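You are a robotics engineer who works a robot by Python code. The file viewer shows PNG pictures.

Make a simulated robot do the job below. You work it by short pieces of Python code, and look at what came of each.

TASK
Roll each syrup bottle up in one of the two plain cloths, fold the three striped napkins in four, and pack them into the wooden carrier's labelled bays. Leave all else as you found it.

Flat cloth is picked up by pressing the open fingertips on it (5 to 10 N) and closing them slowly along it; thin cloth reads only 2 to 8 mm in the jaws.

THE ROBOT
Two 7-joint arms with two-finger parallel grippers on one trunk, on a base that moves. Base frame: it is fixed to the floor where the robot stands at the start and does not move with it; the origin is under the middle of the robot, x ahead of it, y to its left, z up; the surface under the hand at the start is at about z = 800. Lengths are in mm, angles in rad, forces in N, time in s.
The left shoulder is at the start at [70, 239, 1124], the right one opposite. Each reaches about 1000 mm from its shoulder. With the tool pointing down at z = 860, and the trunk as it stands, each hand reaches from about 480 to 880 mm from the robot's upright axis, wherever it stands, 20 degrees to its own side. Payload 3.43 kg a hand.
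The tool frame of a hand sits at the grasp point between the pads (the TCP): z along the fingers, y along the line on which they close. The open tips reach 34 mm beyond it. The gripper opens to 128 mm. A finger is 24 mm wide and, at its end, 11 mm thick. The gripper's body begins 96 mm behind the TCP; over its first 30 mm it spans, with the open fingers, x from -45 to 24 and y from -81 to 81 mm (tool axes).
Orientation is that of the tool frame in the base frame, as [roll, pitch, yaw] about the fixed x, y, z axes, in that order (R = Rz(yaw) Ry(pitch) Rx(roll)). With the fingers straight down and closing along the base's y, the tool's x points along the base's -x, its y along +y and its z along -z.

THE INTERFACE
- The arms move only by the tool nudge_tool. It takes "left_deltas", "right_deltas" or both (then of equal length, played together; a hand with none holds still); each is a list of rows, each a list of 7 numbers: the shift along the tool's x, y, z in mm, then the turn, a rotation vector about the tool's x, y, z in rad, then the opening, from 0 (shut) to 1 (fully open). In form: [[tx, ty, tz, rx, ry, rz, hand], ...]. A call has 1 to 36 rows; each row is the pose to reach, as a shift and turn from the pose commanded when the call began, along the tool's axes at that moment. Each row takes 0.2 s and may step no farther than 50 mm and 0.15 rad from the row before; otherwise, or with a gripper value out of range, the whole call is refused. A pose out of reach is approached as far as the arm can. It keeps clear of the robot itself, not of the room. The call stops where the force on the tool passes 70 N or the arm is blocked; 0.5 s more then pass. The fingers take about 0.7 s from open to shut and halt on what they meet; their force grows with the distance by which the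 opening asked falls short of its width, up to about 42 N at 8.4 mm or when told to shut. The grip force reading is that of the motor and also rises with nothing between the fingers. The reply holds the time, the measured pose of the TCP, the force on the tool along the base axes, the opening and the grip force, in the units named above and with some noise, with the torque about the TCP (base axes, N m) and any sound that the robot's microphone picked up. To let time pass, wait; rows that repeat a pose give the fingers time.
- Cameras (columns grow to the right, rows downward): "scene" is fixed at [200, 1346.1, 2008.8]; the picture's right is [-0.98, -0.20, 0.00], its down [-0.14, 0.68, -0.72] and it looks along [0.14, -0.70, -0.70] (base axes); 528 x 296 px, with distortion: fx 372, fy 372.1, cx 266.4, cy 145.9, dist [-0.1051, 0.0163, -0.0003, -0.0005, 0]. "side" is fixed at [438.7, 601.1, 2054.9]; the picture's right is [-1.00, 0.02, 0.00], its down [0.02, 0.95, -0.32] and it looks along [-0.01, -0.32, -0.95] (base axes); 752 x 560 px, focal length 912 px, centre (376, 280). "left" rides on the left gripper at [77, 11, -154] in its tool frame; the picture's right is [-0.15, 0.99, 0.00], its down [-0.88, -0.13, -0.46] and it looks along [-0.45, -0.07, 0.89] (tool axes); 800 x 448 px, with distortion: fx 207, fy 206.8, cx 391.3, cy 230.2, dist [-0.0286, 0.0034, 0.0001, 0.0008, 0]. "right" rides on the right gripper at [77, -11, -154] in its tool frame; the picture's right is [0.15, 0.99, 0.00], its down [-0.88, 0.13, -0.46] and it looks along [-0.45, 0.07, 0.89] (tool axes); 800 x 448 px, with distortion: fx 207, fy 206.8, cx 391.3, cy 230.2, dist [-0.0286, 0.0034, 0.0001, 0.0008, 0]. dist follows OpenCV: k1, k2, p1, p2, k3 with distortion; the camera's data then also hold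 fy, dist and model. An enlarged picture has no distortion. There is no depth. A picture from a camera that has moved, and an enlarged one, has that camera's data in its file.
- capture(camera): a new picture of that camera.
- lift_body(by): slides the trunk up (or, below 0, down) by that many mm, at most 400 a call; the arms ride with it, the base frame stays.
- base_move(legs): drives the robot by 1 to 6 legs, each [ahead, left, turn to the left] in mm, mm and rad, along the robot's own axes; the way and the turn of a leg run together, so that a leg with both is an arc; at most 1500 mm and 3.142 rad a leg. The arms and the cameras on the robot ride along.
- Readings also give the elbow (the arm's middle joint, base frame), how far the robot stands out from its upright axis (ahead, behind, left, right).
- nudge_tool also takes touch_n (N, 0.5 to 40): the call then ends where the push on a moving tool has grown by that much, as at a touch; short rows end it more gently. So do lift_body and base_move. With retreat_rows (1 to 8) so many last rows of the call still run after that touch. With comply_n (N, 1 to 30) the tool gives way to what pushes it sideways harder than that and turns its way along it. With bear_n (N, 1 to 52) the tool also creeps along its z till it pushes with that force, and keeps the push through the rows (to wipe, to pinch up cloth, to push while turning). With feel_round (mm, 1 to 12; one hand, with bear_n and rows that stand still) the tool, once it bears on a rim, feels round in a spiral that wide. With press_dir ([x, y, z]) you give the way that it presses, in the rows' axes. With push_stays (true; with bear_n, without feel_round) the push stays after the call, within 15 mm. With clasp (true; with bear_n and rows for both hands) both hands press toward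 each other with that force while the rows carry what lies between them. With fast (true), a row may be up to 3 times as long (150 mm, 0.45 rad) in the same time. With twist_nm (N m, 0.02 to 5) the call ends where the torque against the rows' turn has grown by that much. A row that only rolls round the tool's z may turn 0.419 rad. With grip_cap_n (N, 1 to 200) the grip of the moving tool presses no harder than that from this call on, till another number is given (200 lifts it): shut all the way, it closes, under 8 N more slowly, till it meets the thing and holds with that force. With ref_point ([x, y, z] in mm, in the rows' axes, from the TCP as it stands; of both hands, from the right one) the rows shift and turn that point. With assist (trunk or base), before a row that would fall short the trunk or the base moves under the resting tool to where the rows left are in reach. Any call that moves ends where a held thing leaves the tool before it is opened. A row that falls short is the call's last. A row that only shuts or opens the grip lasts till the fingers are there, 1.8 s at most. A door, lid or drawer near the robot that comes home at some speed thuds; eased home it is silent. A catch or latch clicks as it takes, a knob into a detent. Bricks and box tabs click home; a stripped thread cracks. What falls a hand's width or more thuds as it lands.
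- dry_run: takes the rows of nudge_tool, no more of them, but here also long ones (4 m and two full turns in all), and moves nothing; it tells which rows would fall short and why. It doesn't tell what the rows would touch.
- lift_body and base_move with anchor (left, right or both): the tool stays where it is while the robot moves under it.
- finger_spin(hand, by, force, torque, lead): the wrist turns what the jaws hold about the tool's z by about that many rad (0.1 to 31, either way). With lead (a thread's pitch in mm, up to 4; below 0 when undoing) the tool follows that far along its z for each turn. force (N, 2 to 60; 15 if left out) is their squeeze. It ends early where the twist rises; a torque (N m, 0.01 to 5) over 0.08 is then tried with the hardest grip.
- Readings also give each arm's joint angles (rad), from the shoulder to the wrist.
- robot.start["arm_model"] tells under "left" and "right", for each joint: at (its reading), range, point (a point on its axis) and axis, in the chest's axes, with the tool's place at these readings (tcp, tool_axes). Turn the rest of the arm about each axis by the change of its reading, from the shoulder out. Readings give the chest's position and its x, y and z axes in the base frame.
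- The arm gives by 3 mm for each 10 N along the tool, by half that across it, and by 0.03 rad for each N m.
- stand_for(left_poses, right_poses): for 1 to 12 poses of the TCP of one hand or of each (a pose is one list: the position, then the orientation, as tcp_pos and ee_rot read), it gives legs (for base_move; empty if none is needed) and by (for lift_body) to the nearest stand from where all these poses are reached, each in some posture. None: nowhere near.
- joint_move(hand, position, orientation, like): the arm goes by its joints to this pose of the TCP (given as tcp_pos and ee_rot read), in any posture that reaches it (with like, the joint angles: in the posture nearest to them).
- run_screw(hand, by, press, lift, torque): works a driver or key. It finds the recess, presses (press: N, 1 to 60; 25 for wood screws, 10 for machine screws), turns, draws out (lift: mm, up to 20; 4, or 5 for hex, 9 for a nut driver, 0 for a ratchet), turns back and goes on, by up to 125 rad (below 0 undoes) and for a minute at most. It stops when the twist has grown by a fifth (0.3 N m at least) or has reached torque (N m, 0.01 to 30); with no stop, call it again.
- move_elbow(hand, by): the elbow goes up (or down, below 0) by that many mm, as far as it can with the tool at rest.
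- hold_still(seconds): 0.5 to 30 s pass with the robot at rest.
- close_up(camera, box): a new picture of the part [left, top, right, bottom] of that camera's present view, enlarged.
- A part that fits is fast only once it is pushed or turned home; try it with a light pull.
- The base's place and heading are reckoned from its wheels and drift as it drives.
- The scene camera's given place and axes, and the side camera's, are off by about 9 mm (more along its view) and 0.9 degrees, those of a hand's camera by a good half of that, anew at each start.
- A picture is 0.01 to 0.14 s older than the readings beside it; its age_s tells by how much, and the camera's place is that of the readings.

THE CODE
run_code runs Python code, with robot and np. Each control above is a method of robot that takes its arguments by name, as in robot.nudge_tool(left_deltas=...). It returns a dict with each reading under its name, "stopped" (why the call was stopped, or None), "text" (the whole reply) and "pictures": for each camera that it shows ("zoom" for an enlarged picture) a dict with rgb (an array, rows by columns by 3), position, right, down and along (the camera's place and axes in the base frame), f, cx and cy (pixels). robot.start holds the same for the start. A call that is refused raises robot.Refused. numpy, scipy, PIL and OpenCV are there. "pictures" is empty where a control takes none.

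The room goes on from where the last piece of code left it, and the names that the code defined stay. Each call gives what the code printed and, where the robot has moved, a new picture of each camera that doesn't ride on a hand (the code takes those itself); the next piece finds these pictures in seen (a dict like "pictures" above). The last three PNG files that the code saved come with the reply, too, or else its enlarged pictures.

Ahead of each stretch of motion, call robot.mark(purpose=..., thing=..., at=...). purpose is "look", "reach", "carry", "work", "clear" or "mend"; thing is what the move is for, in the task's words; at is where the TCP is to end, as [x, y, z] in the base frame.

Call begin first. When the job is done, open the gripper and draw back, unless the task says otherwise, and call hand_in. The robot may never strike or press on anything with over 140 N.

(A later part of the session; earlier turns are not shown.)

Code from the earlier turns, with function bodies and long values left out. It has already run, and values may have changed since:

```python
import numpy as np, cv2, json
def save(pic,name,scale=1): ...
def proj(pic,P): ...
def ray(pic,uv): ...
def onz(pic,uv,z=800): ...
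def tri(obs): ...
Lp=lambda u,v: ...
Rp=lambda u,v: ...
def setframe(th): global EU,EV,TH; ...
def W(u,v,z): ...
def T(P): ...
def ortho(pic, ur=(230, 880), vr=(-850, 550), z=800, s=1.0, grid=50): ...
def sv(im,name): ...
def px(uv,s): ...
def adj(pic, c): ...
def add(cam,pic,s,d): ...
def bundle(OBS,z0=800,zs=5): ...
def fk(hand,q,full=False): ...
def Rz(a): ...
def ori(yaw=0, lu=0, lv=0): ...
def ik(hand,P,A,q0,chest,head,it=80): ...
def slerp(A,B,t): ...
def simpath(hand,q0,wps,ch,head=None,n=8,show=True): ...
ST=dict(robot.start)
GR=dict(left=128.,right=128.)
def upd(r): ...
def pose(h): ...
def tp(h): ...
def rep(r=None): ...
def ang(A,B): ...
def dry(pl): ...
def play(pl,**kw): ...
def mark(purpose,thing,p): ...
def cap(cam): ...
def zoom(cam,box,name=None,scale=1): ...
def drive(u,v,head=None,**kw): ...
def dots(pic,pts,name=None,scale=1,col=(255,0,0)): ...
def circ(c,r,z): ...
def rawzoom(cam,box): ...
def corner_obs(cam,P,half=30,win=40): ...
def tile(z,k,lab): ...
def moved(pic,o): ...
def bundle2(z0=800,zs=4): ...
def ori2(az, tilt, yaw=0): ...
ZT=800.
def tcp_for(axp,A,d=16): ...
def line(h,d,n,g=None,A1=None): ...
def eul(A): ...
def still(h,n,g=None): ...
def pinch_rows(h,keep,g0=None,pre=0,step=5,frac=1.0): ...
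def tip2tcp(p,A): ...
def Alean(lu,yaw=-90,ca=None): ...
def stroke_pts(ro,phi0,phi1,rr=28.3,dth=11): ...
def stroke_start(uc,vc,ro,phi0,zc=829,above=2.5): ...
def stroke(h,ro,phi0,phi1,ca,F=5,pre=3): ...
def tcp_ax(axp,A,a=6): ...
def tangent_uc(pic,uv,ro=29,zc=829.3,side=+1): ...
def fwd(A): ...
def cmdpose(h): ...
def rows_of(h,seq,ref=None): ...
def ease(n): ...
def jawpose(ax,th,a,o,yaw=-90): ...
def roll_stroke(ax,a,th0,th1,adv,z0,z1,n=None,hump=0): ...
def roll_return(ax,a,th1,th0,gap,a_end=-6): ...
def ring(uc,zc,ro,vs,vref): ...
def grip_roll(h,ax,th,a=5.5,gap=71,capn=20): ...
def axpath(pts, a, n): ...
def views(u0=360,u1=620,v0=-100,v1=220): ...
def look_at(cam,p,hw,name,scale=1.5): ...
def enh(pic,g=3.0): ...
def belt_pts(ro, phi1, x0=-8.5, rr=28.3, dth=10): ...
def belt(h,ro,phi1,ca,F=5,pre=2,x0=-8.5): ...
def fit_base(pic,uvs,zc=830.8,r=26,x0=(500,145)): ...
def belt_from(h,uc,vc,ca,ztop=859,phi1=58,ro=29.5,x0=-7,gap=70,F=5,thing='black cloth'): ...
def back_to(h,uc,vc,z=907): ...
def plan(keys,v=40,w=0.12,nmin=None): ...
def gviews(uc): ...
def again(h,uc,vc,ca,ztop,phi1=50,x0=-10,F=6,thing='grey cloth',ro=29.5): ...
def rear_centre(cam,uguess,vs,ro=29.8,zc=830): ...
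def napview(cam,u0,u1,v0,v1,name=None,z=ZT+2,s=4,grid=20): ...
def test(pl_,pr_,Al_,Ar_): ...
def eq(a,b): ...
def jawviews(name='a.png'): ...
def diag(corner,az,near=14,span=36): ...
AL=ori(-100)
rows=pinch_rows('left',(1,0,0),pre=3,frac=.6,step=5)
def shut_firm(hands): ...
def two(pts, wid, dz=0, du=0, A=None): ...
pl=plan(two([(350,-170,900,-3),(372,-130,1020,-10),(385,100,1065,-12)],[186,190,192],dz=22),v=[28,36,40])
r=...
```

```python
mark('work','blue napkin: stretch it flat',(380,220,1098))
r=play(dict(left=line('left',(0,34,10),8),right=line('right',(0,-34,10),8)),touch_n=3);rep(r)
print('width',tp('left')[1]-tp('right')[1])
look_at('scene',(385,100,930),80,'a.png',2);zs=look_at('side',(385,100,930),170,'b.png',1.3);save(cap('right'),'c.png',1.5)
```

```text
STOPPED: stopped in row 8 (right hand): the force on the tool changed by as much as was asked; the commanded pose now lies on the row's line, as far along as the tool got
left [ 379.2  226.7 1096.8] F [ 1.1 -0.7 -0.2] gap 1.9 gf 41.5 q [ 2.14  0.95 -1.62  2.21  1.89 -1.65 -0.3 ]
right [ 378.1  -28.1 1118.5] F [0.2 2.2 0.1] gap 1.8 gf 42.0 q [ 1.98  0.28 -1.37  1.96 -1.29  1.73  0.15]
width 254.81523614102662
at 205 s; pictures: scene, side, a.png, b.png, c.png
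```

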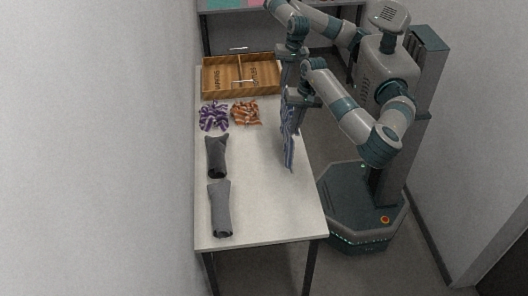

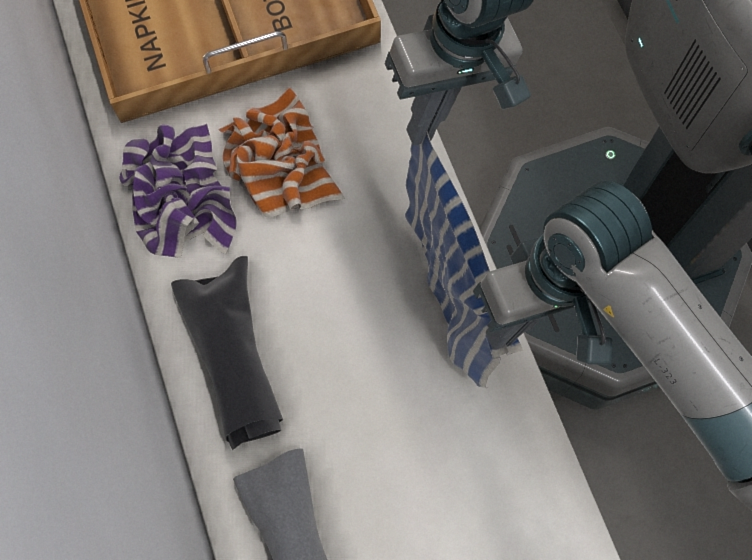

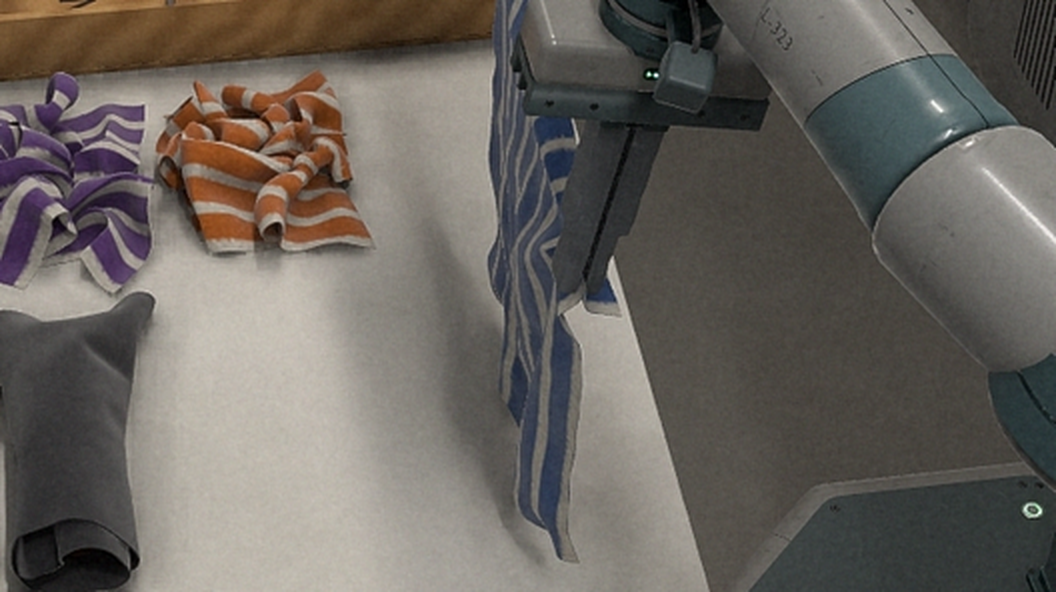

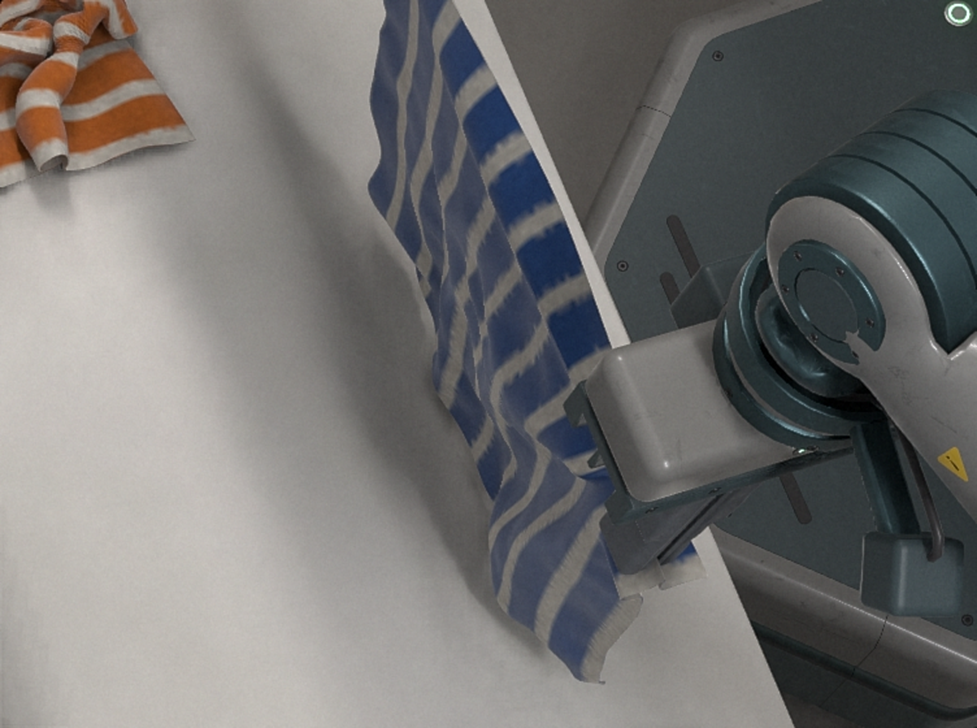

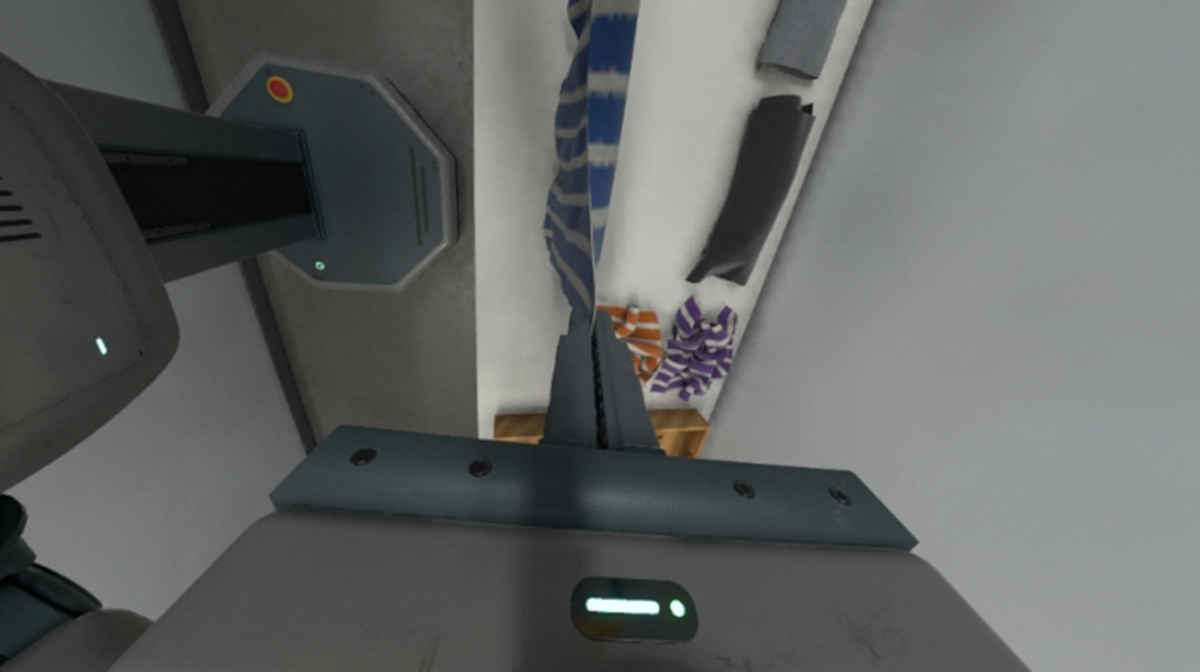

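```python
WID=248
pl=plan(two([(352,165,1062,-12),(385,165,1020,-8),(470,165,950,0),(595,165,876,12)],WID,dz=22),v=[28,24,26,26]);r=dry(pl)
if 'every row' in r['text']:
    mark('work','blue napkin: lay the lower half flat',(600,289,898))
    r=play(pl);rep(r)
    a=napview('side',300,640,-30,360,s=2.6);sv(a,'a.png')
    sv(np.hstack([ortho(cap('left'),(320,620),(170,360),ZT+1,s=3,grid=20),ortho(cap('right'),(320,620),(-20,170),ZT+1,s=3,grid=20)]),'b.png')
    look_at('scene',(480,165,830),70,'c.png',2);
```

```text
17 rows; every row is in reach
left [603.1 287.4 898.9] F [-0.2  0.7 -0.2] gap 1.9 gf 41.9 q [ 1.7   0.62 -1.79  1.17  1.83 -1.65 -1.05]
right [602.5  41.1 920.7] F [-1.1  0.7  0.7] gap 1.8 gf 41.9 q [ 1.62 -0.12 -1.56  0.7  -1.39  1.74 -0.73]
at 209 s; pictures: scene, side, a.png, b.png, c.png
```

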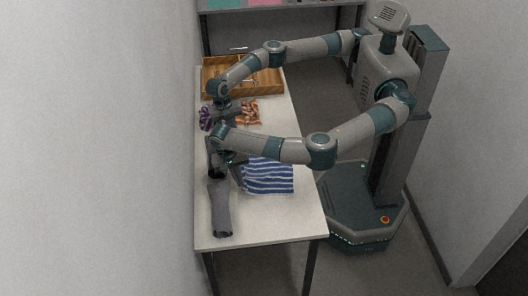

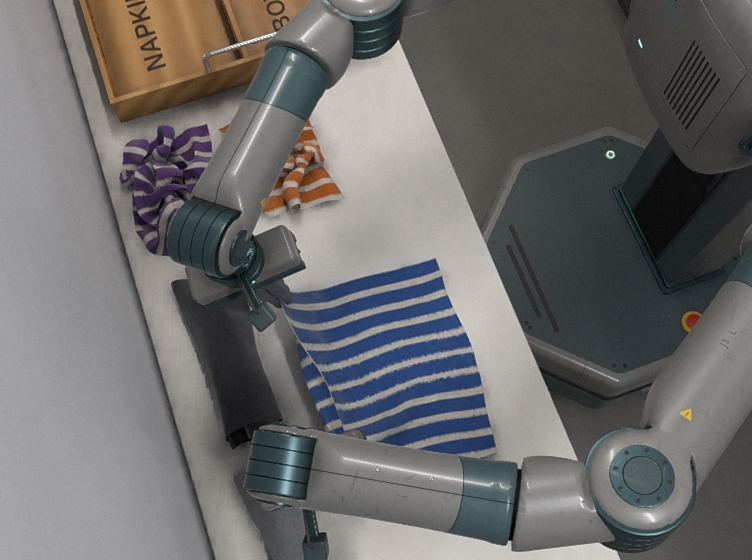

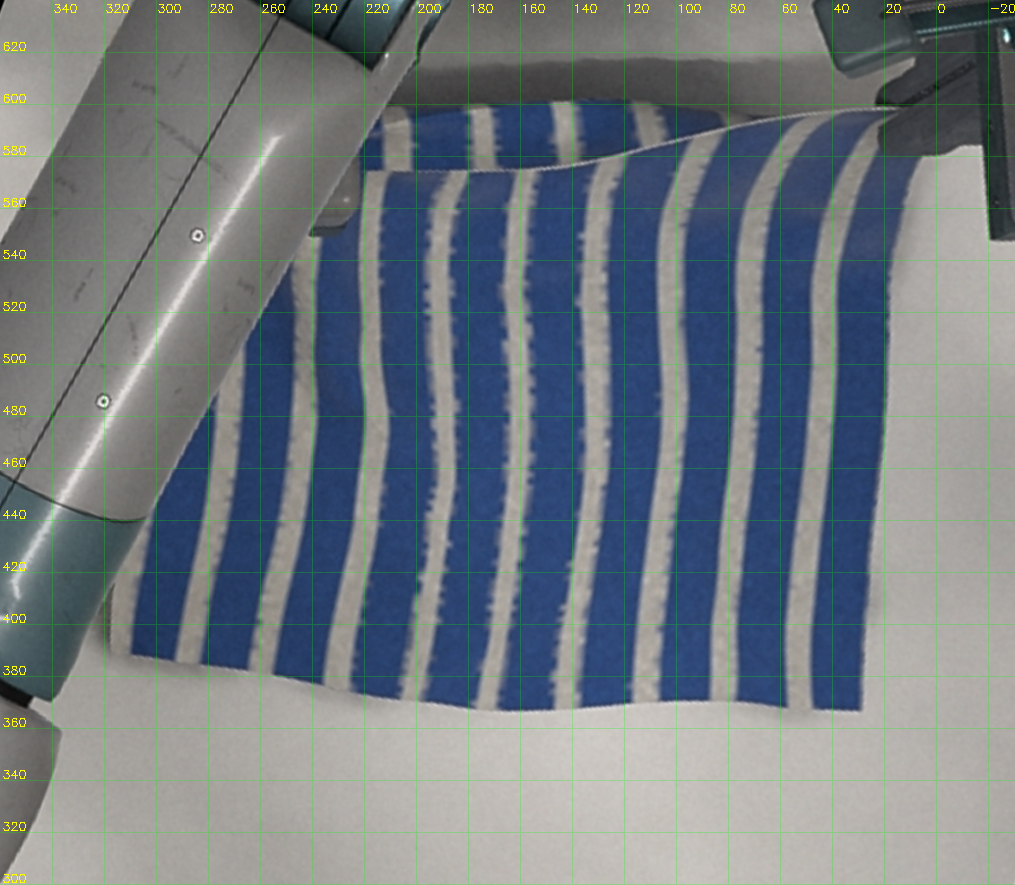

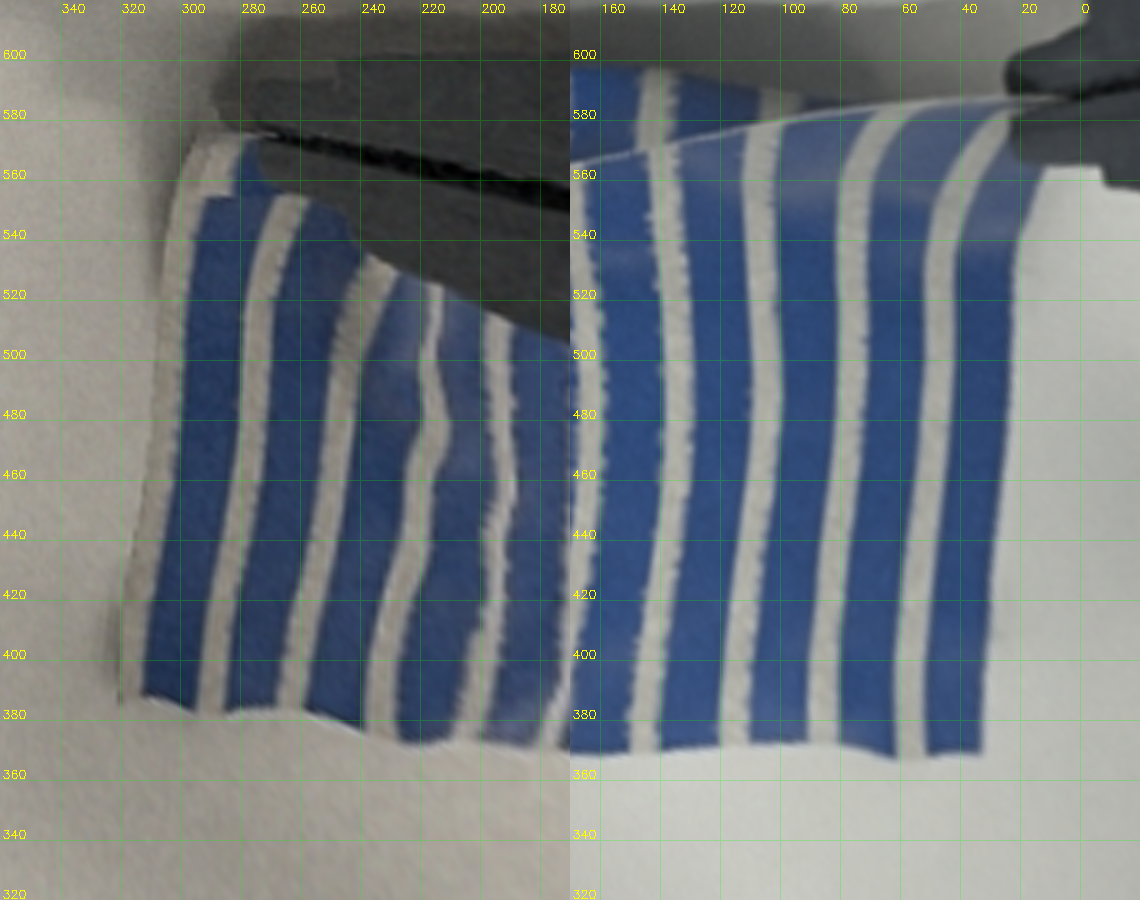

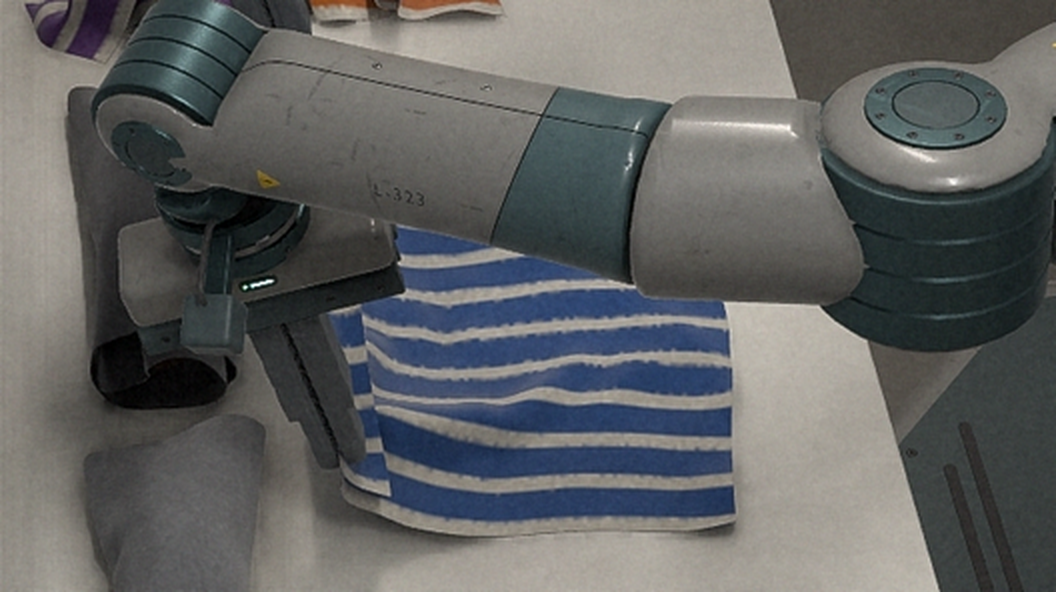

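```python
def Af(l,ca=-3.5): return Rz(np.radians(ca))@ori(-90,l)
Lp_=[(540,290,888,5),(482,292,868,0),(453,293.5,830,0),(443,294,804.5,0)]
Rp_=[(530,41,908,0),(460,42,884,-14),(416,43.5,838,-27),(397,44,813,-34)]
keys=dict(left=[(tip2tcp(p[:3],Af(p[3])),Af(p[3]),0) for p in Lp_],right=[(tip2tcp(p[:3],Af(p[3])),Af(p[3]),0) for p in Rp_])
pl=plan(keys,v=[22,22,18,11]);r=dry(pl)
if 'every row' in r['text']:
    mark('work','blue napkin: first fold',keys['left'][-1][0])
    r=play(pl);rep(r)
    a=napview('side',300,600,-10,350,s=2.8);sv(a,'a.png')
    sv(np.hstack([ortho(cap('left'),(330,570),(190,360),ZT+2,s=3.5,grid=20),ortho(cap('right'),(330,570),(0,170),ZT+2,s=3.5,grid=20)]),'b.png')
    look_at('scene',(450,200,810),50,'c.png',2);
```

```text
16 rows; every row is in reach
left [442.7 294.5 838.6] F [ 0.8  0.2 -0.2] gap 1.9 gf 41.7 q [ 1.68  1.01 -1.84  2.    1.55 -1.38 -0.65]
right [377.6  45.4 842.3] F [0.9 1.  1.1] gap 1.8 gf 42.1 q [ 1.65 -0.03 -1.88  2.15 -2.13  1.66  0.73]
at 213 s; pictures: scene, side, a.png, b.png, c.png
```

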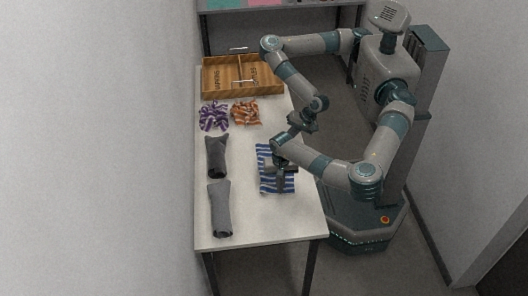

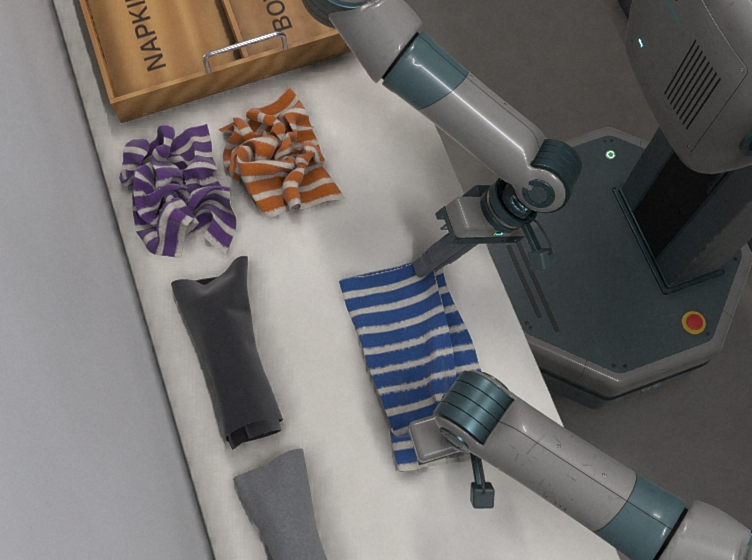

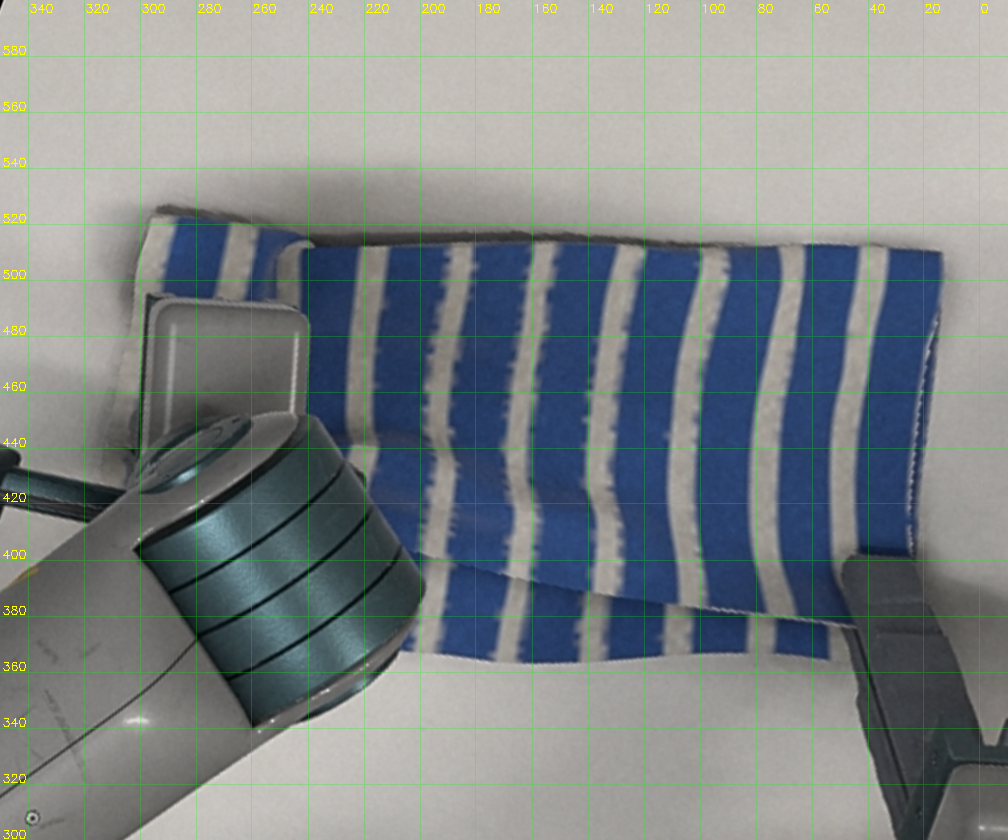

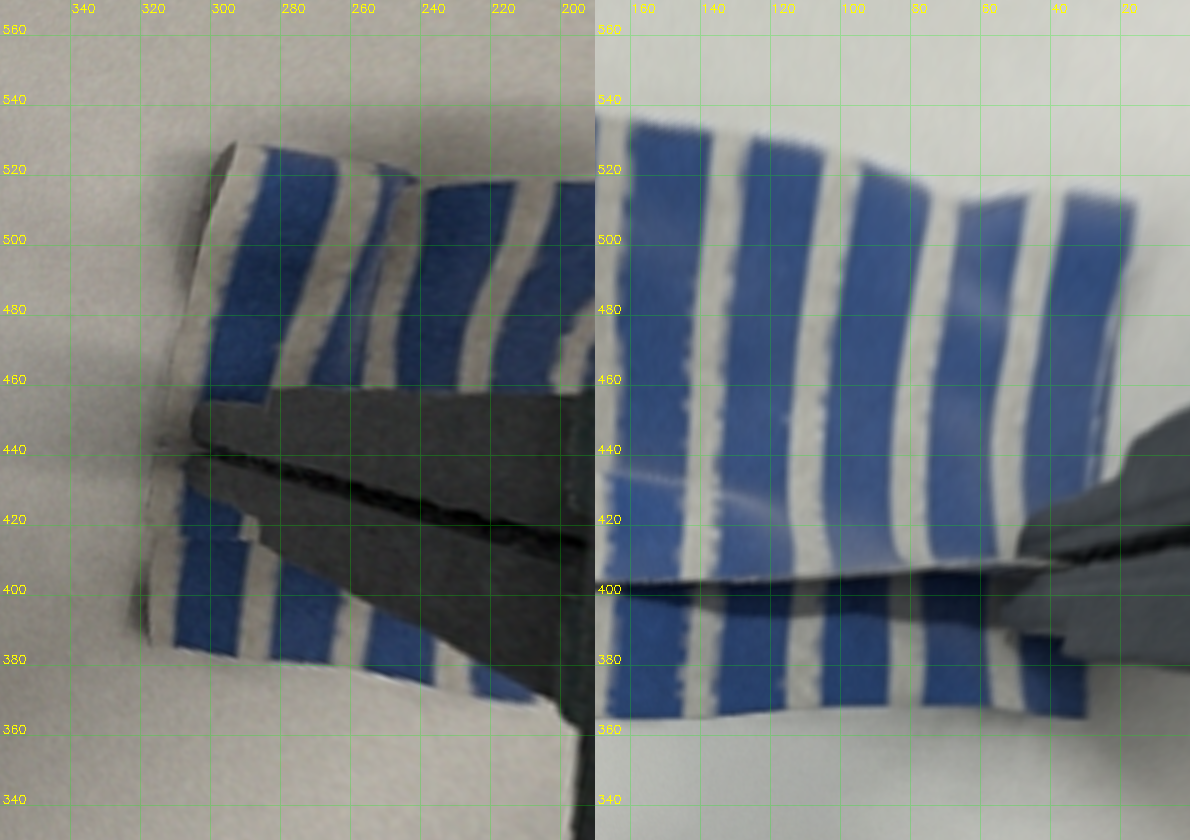

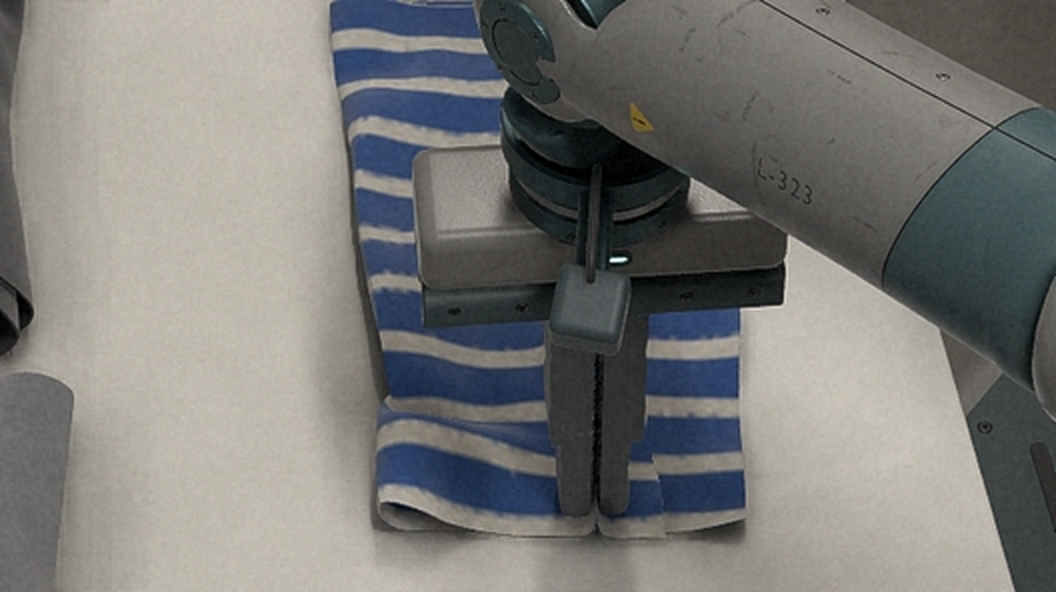

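```python
P,A=pose('left');Q,B=pose('right');P0=P.copy();P0[2]=835.3;f=fwd(A)
Ls=[(P0,A,0.),(P0,A,0.)]+[(P0-f*(g-2)/2,A,float(g)) for g in(14,22,29,35)]+[(P0-f*16.5,A,35.),(P0-f*16.5+[0,0,8],A,35.),(P0-f*16.5+[0,0,28],A,35.),(P0-f*16.5+[0,0,55],A,35.)]
g=fwd(B)
Rs=[(Q,B,0.),(Q,B,0.),(Q+g*3,B,14.),(Q+g*3,B,14.),(Q+g*3-B[:,2]*8,B,16.),(Q+g*1-B[:,2]*20,B,18.),(Q-B[:,2]*34,B,18.),(Q-B[:,2]*46+[0,0,4],B,18.),(Q-B[:,2]*52+[0,0,16],B,18.),(Q-B[:,2]*52+[0,0,32],B,18.)]
r=dry(dict(left=Ls,right=Rs))
mark('clear','blue napkin',T(Ls[-1][0]))
r=play(dict(left=Ls,right=Rs));rep(r)
a=napview('side',300,600,-10,350,s=2.8);sv(a,'a.png')
look_at('scene',(450,200,810),50,'c.png',2);
```

```text
10 rows; every row is in reach
left [426.7 295.3 890.6] F [ 0.1 -0.1  0. ] gap 35.3 gf 0.1 q [ 1.78  1.04 -1.82  2.06  1.64 -1.46 -0.63]
right [348.5  47.6 917.5] F [0.3 1.6 0.3] gap 17.8 gf 0.1 q [ 1.82 -0.06 -1.77  2.22 -1.92  1.67  0.79]
at 215 s; pictures: scene, side, a.png, c.png
```

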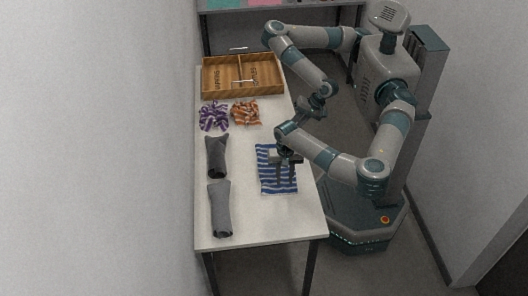

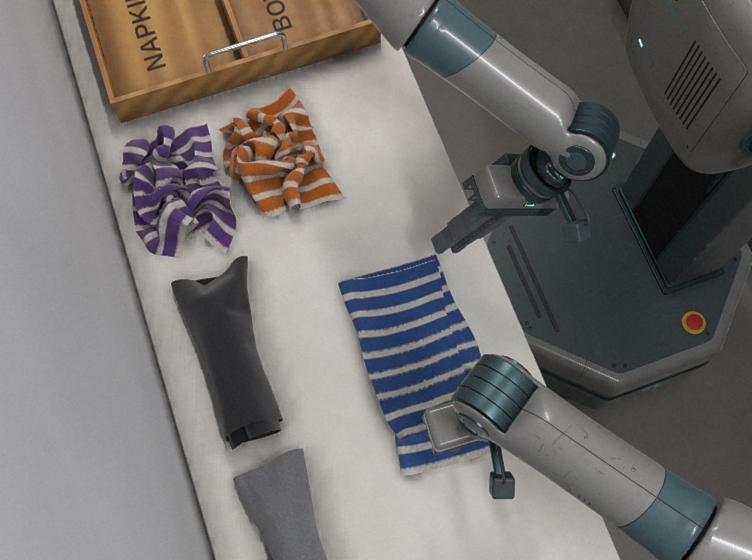

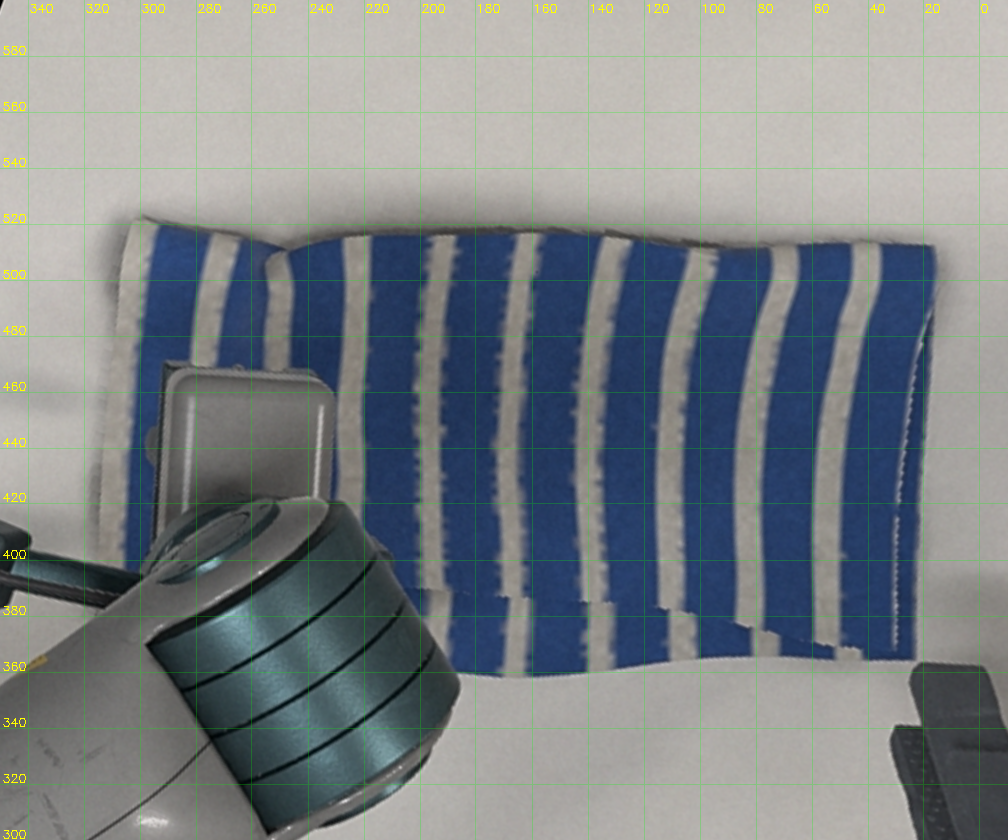

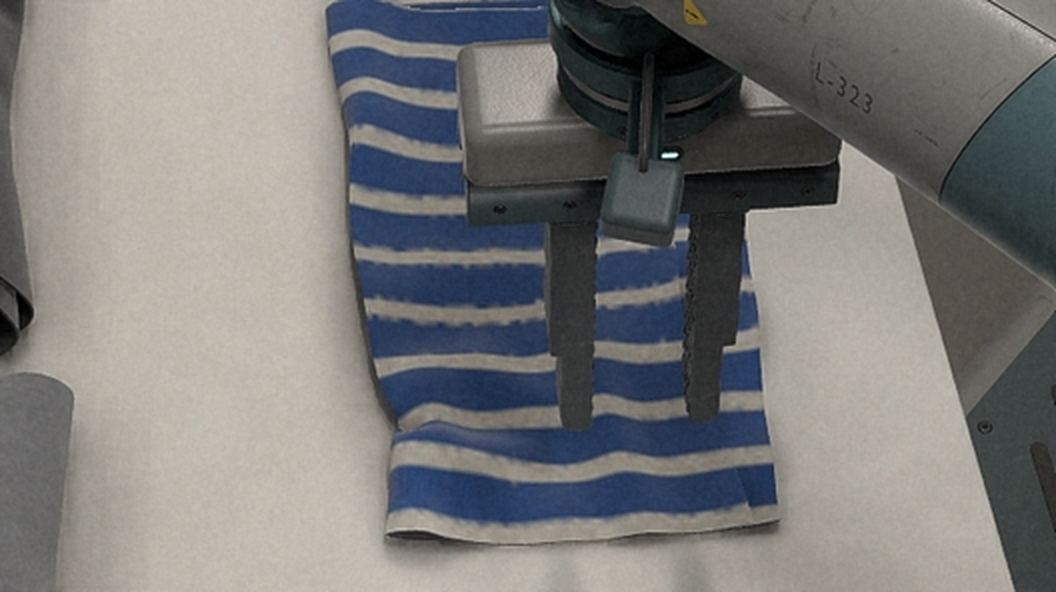

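```python
A2=ori(-3)
pl=plan(dict(left=[((432,150,895),ori(-35),42),((440,63,848),A2,46)],right=[((400,-110,945),ori(-90,-12),30),((460,-260,950),ori(-90),40)]),v=[36,24])
r=dry(pl)
if 'every row' in r['text']:
    mark('reach','right end of the half-folded blue napkin',(440,63,836))
    r=play(pl);rep(r)
    sv(ortho(cap('left'),(330,550),(-20,200),ZT+2,s=4,grid=20),'a.png')
    print(T(pose('left')[1][:,1]).round(4).tolist())
```

```text
17 rows; every row is in reach
left [439.9  63.2 847.6] F [-0.1 -0.3  0.1] gap 44.3 gf 0.1 q [ 1.7   0.5  -1.83  1.97  1.59 -1.35  1.4 ]
right [ 459.9 -259.4  950.2] F [-1.2  0.6  0. ] gap 40.8 gf 0.1 q [ 1.79  0.79 -1.68  1.96 -1.41  1.56 -0.42]
[0.0562, 0.9984, 0.0066]
at 220 s; pictures: scene, side, a.png
```

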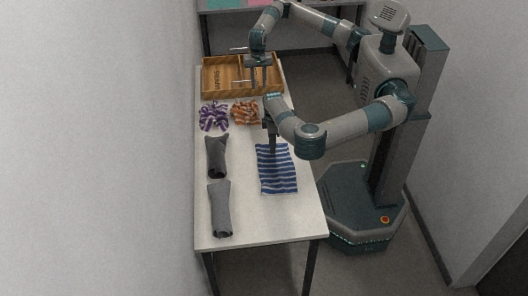

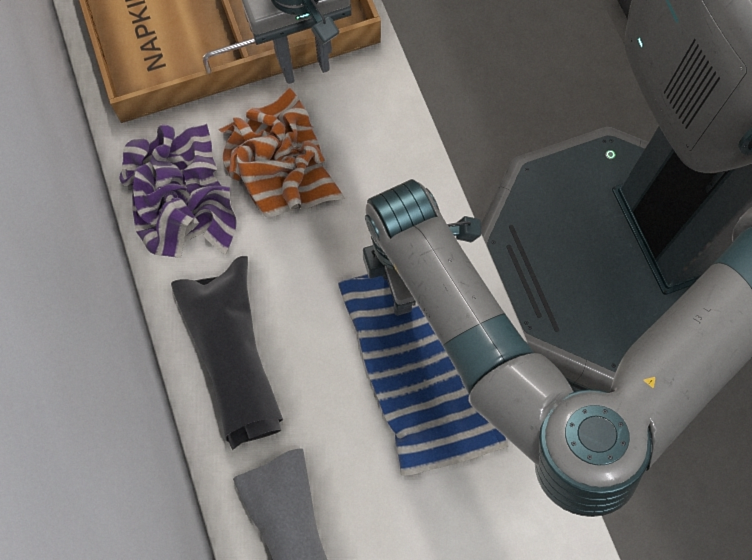

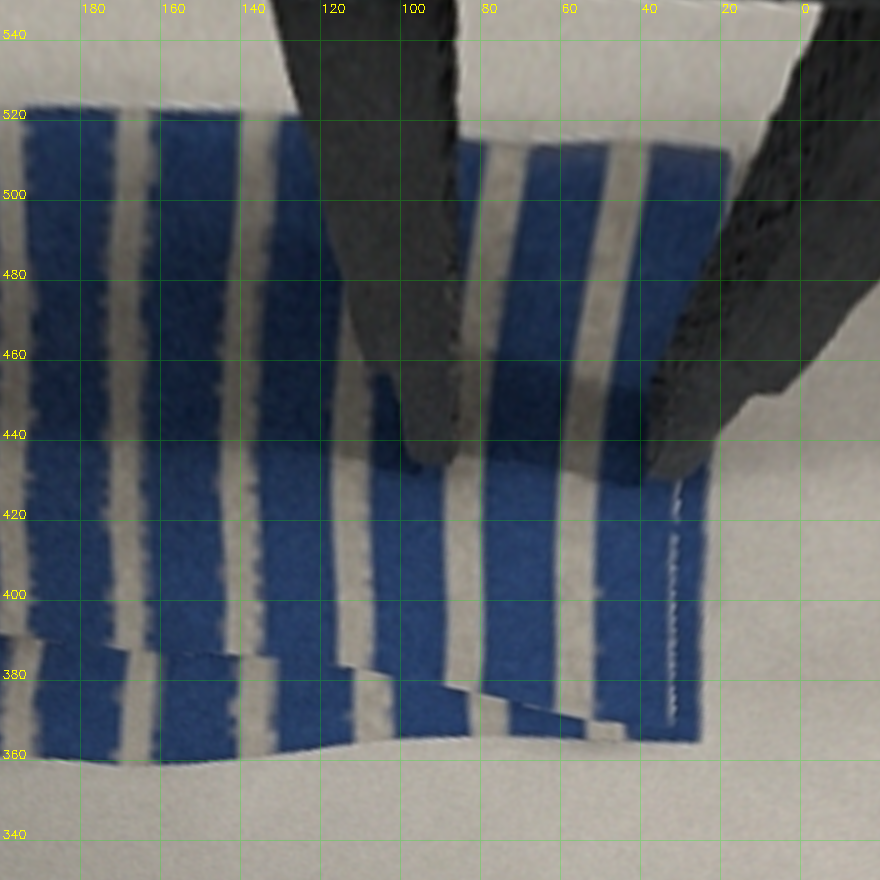

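```python
r=play(plan(dict(left=[((438,64,836.5),A2,None)]),v=7));GR['left']=45.;print(T(pose('left')[1][:,1]).round(4).tolist())
mark('work','blue napkin: pinch both layers',(439,80,836))
rows=pinch_rows('left',(0,1,0),pre=3,frac=.7,step=4.6)
r=upd(robot.nudge_tool(left_deltas=rows[:8],bear_n=8));GR['left']=rows[7][6]*128;rep(r);print(T(ST['left_wrist_torque']),T(pose('left')[1][:,1]).round(4).tolist())
zoom('left',[300,90,490,260],'a.png',1.3);look_at('side',(440,70,810),70,'b.png',1.3);look_at('right',(440,70,810),70,'c.png',1.3);
```

```text
[0.0503, 0.9987, -0.0004]
left [438.6  70.1 835.3] F [ 0.6 -1.7  8.6] gap 22.0 gf 0.3 q [ 1.67  0.52 -1.84  1.97  1.57 -1.33  1.39]
right [ 459.6 -260.1  949.6] F [-0.7  0.9  0.3] gap 40.8 gf 0.1 q [ 1.78  0.8  -1.68  1.96 -1.42  1.56 -0.42]
[-0.13  0.14  0.01] [0.0503, 0.9987, -0.0086]
at 223 s; pictures: scene, side, a.png, b.png, c.png
```

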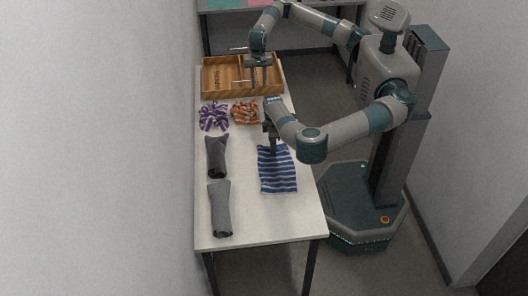

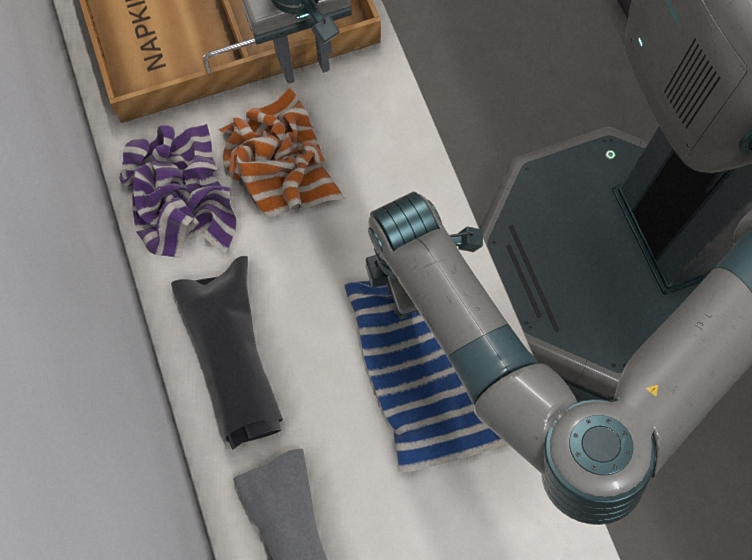

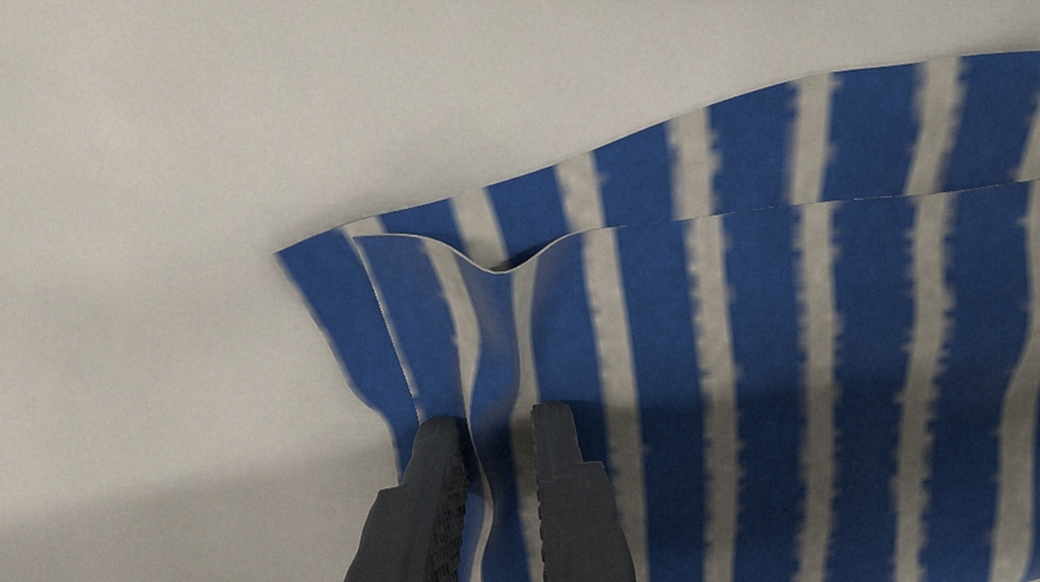

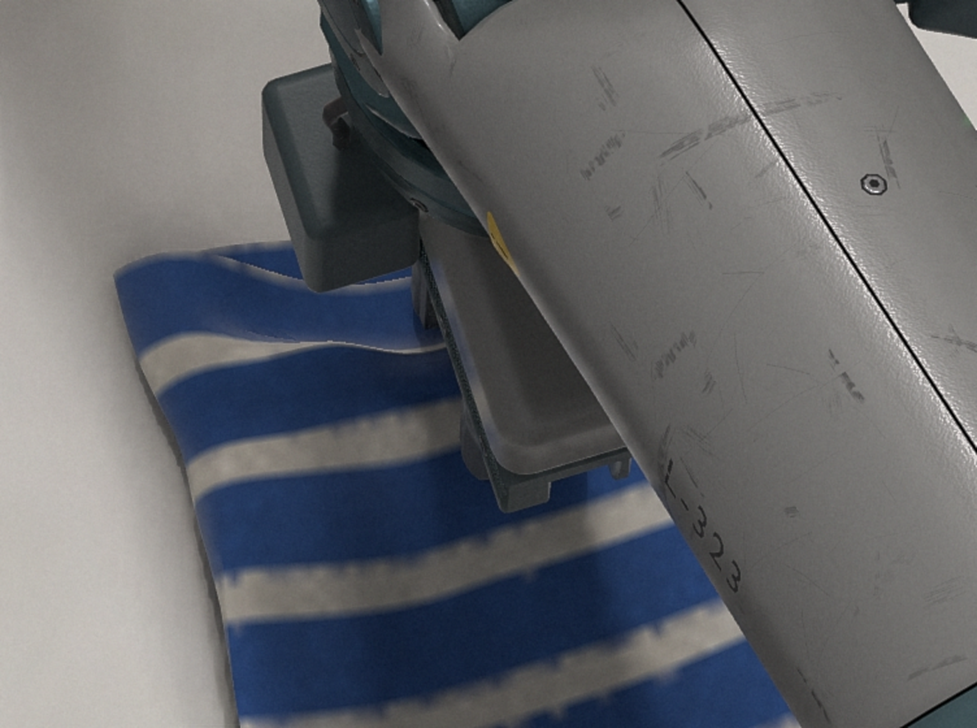

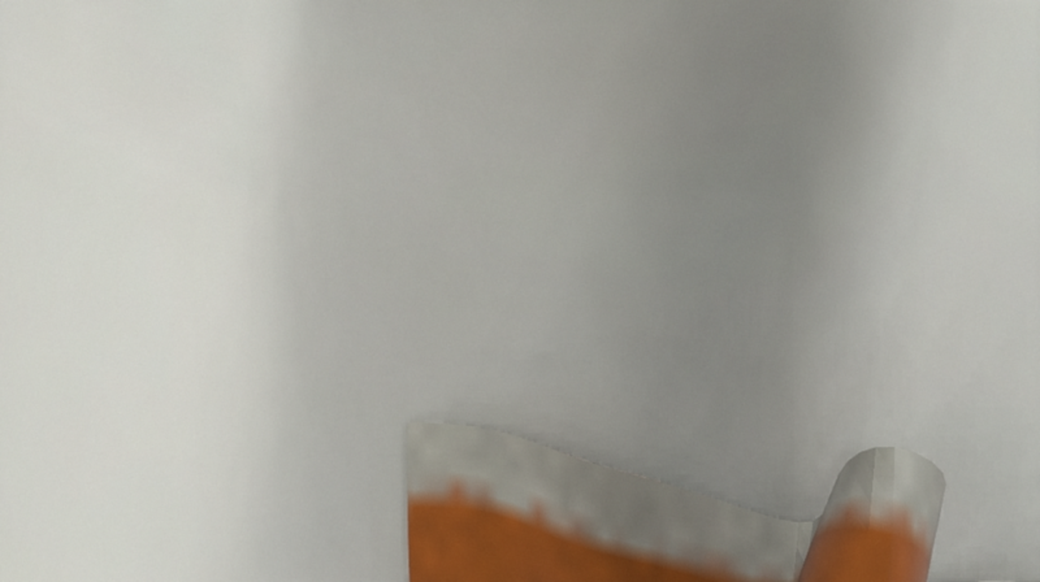

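```python
print(tp('left'), tp('right'), GR)
```

```text
[438.62  70.15 835.3 ] [ 459.63 -260.08  949.6 ] {'left': 22.142857142857146, 'right': np.float64(40.0)}
at 223 s; pictures: none, as the robot has not moved
```

```python
zl=zoom('left',[290,130,500,300],'a.png')
look_at('scene',(440,90,810),45,'b.png')
napview('side',330,700,-340,340,'c.png',s=2,grid=20)
rep()
```

```text
left [438.6  70.1 835.3] F [ 0.6 -1.7  8.6] gap 22.0 gf 0.3 q [ 1.67  0.52 -1.84  1.97  1.57 -1.33  1.39]
right [ 459.6 -260.1  949.6] F [-0.7  0.9  0.3] gap 40.8 gf 0.1 q [ 1.78  0.8  -1.68  1.96 -1.42  1.56 -0.42]
at 223 s; pictures: a.png, b.png, c.png
```

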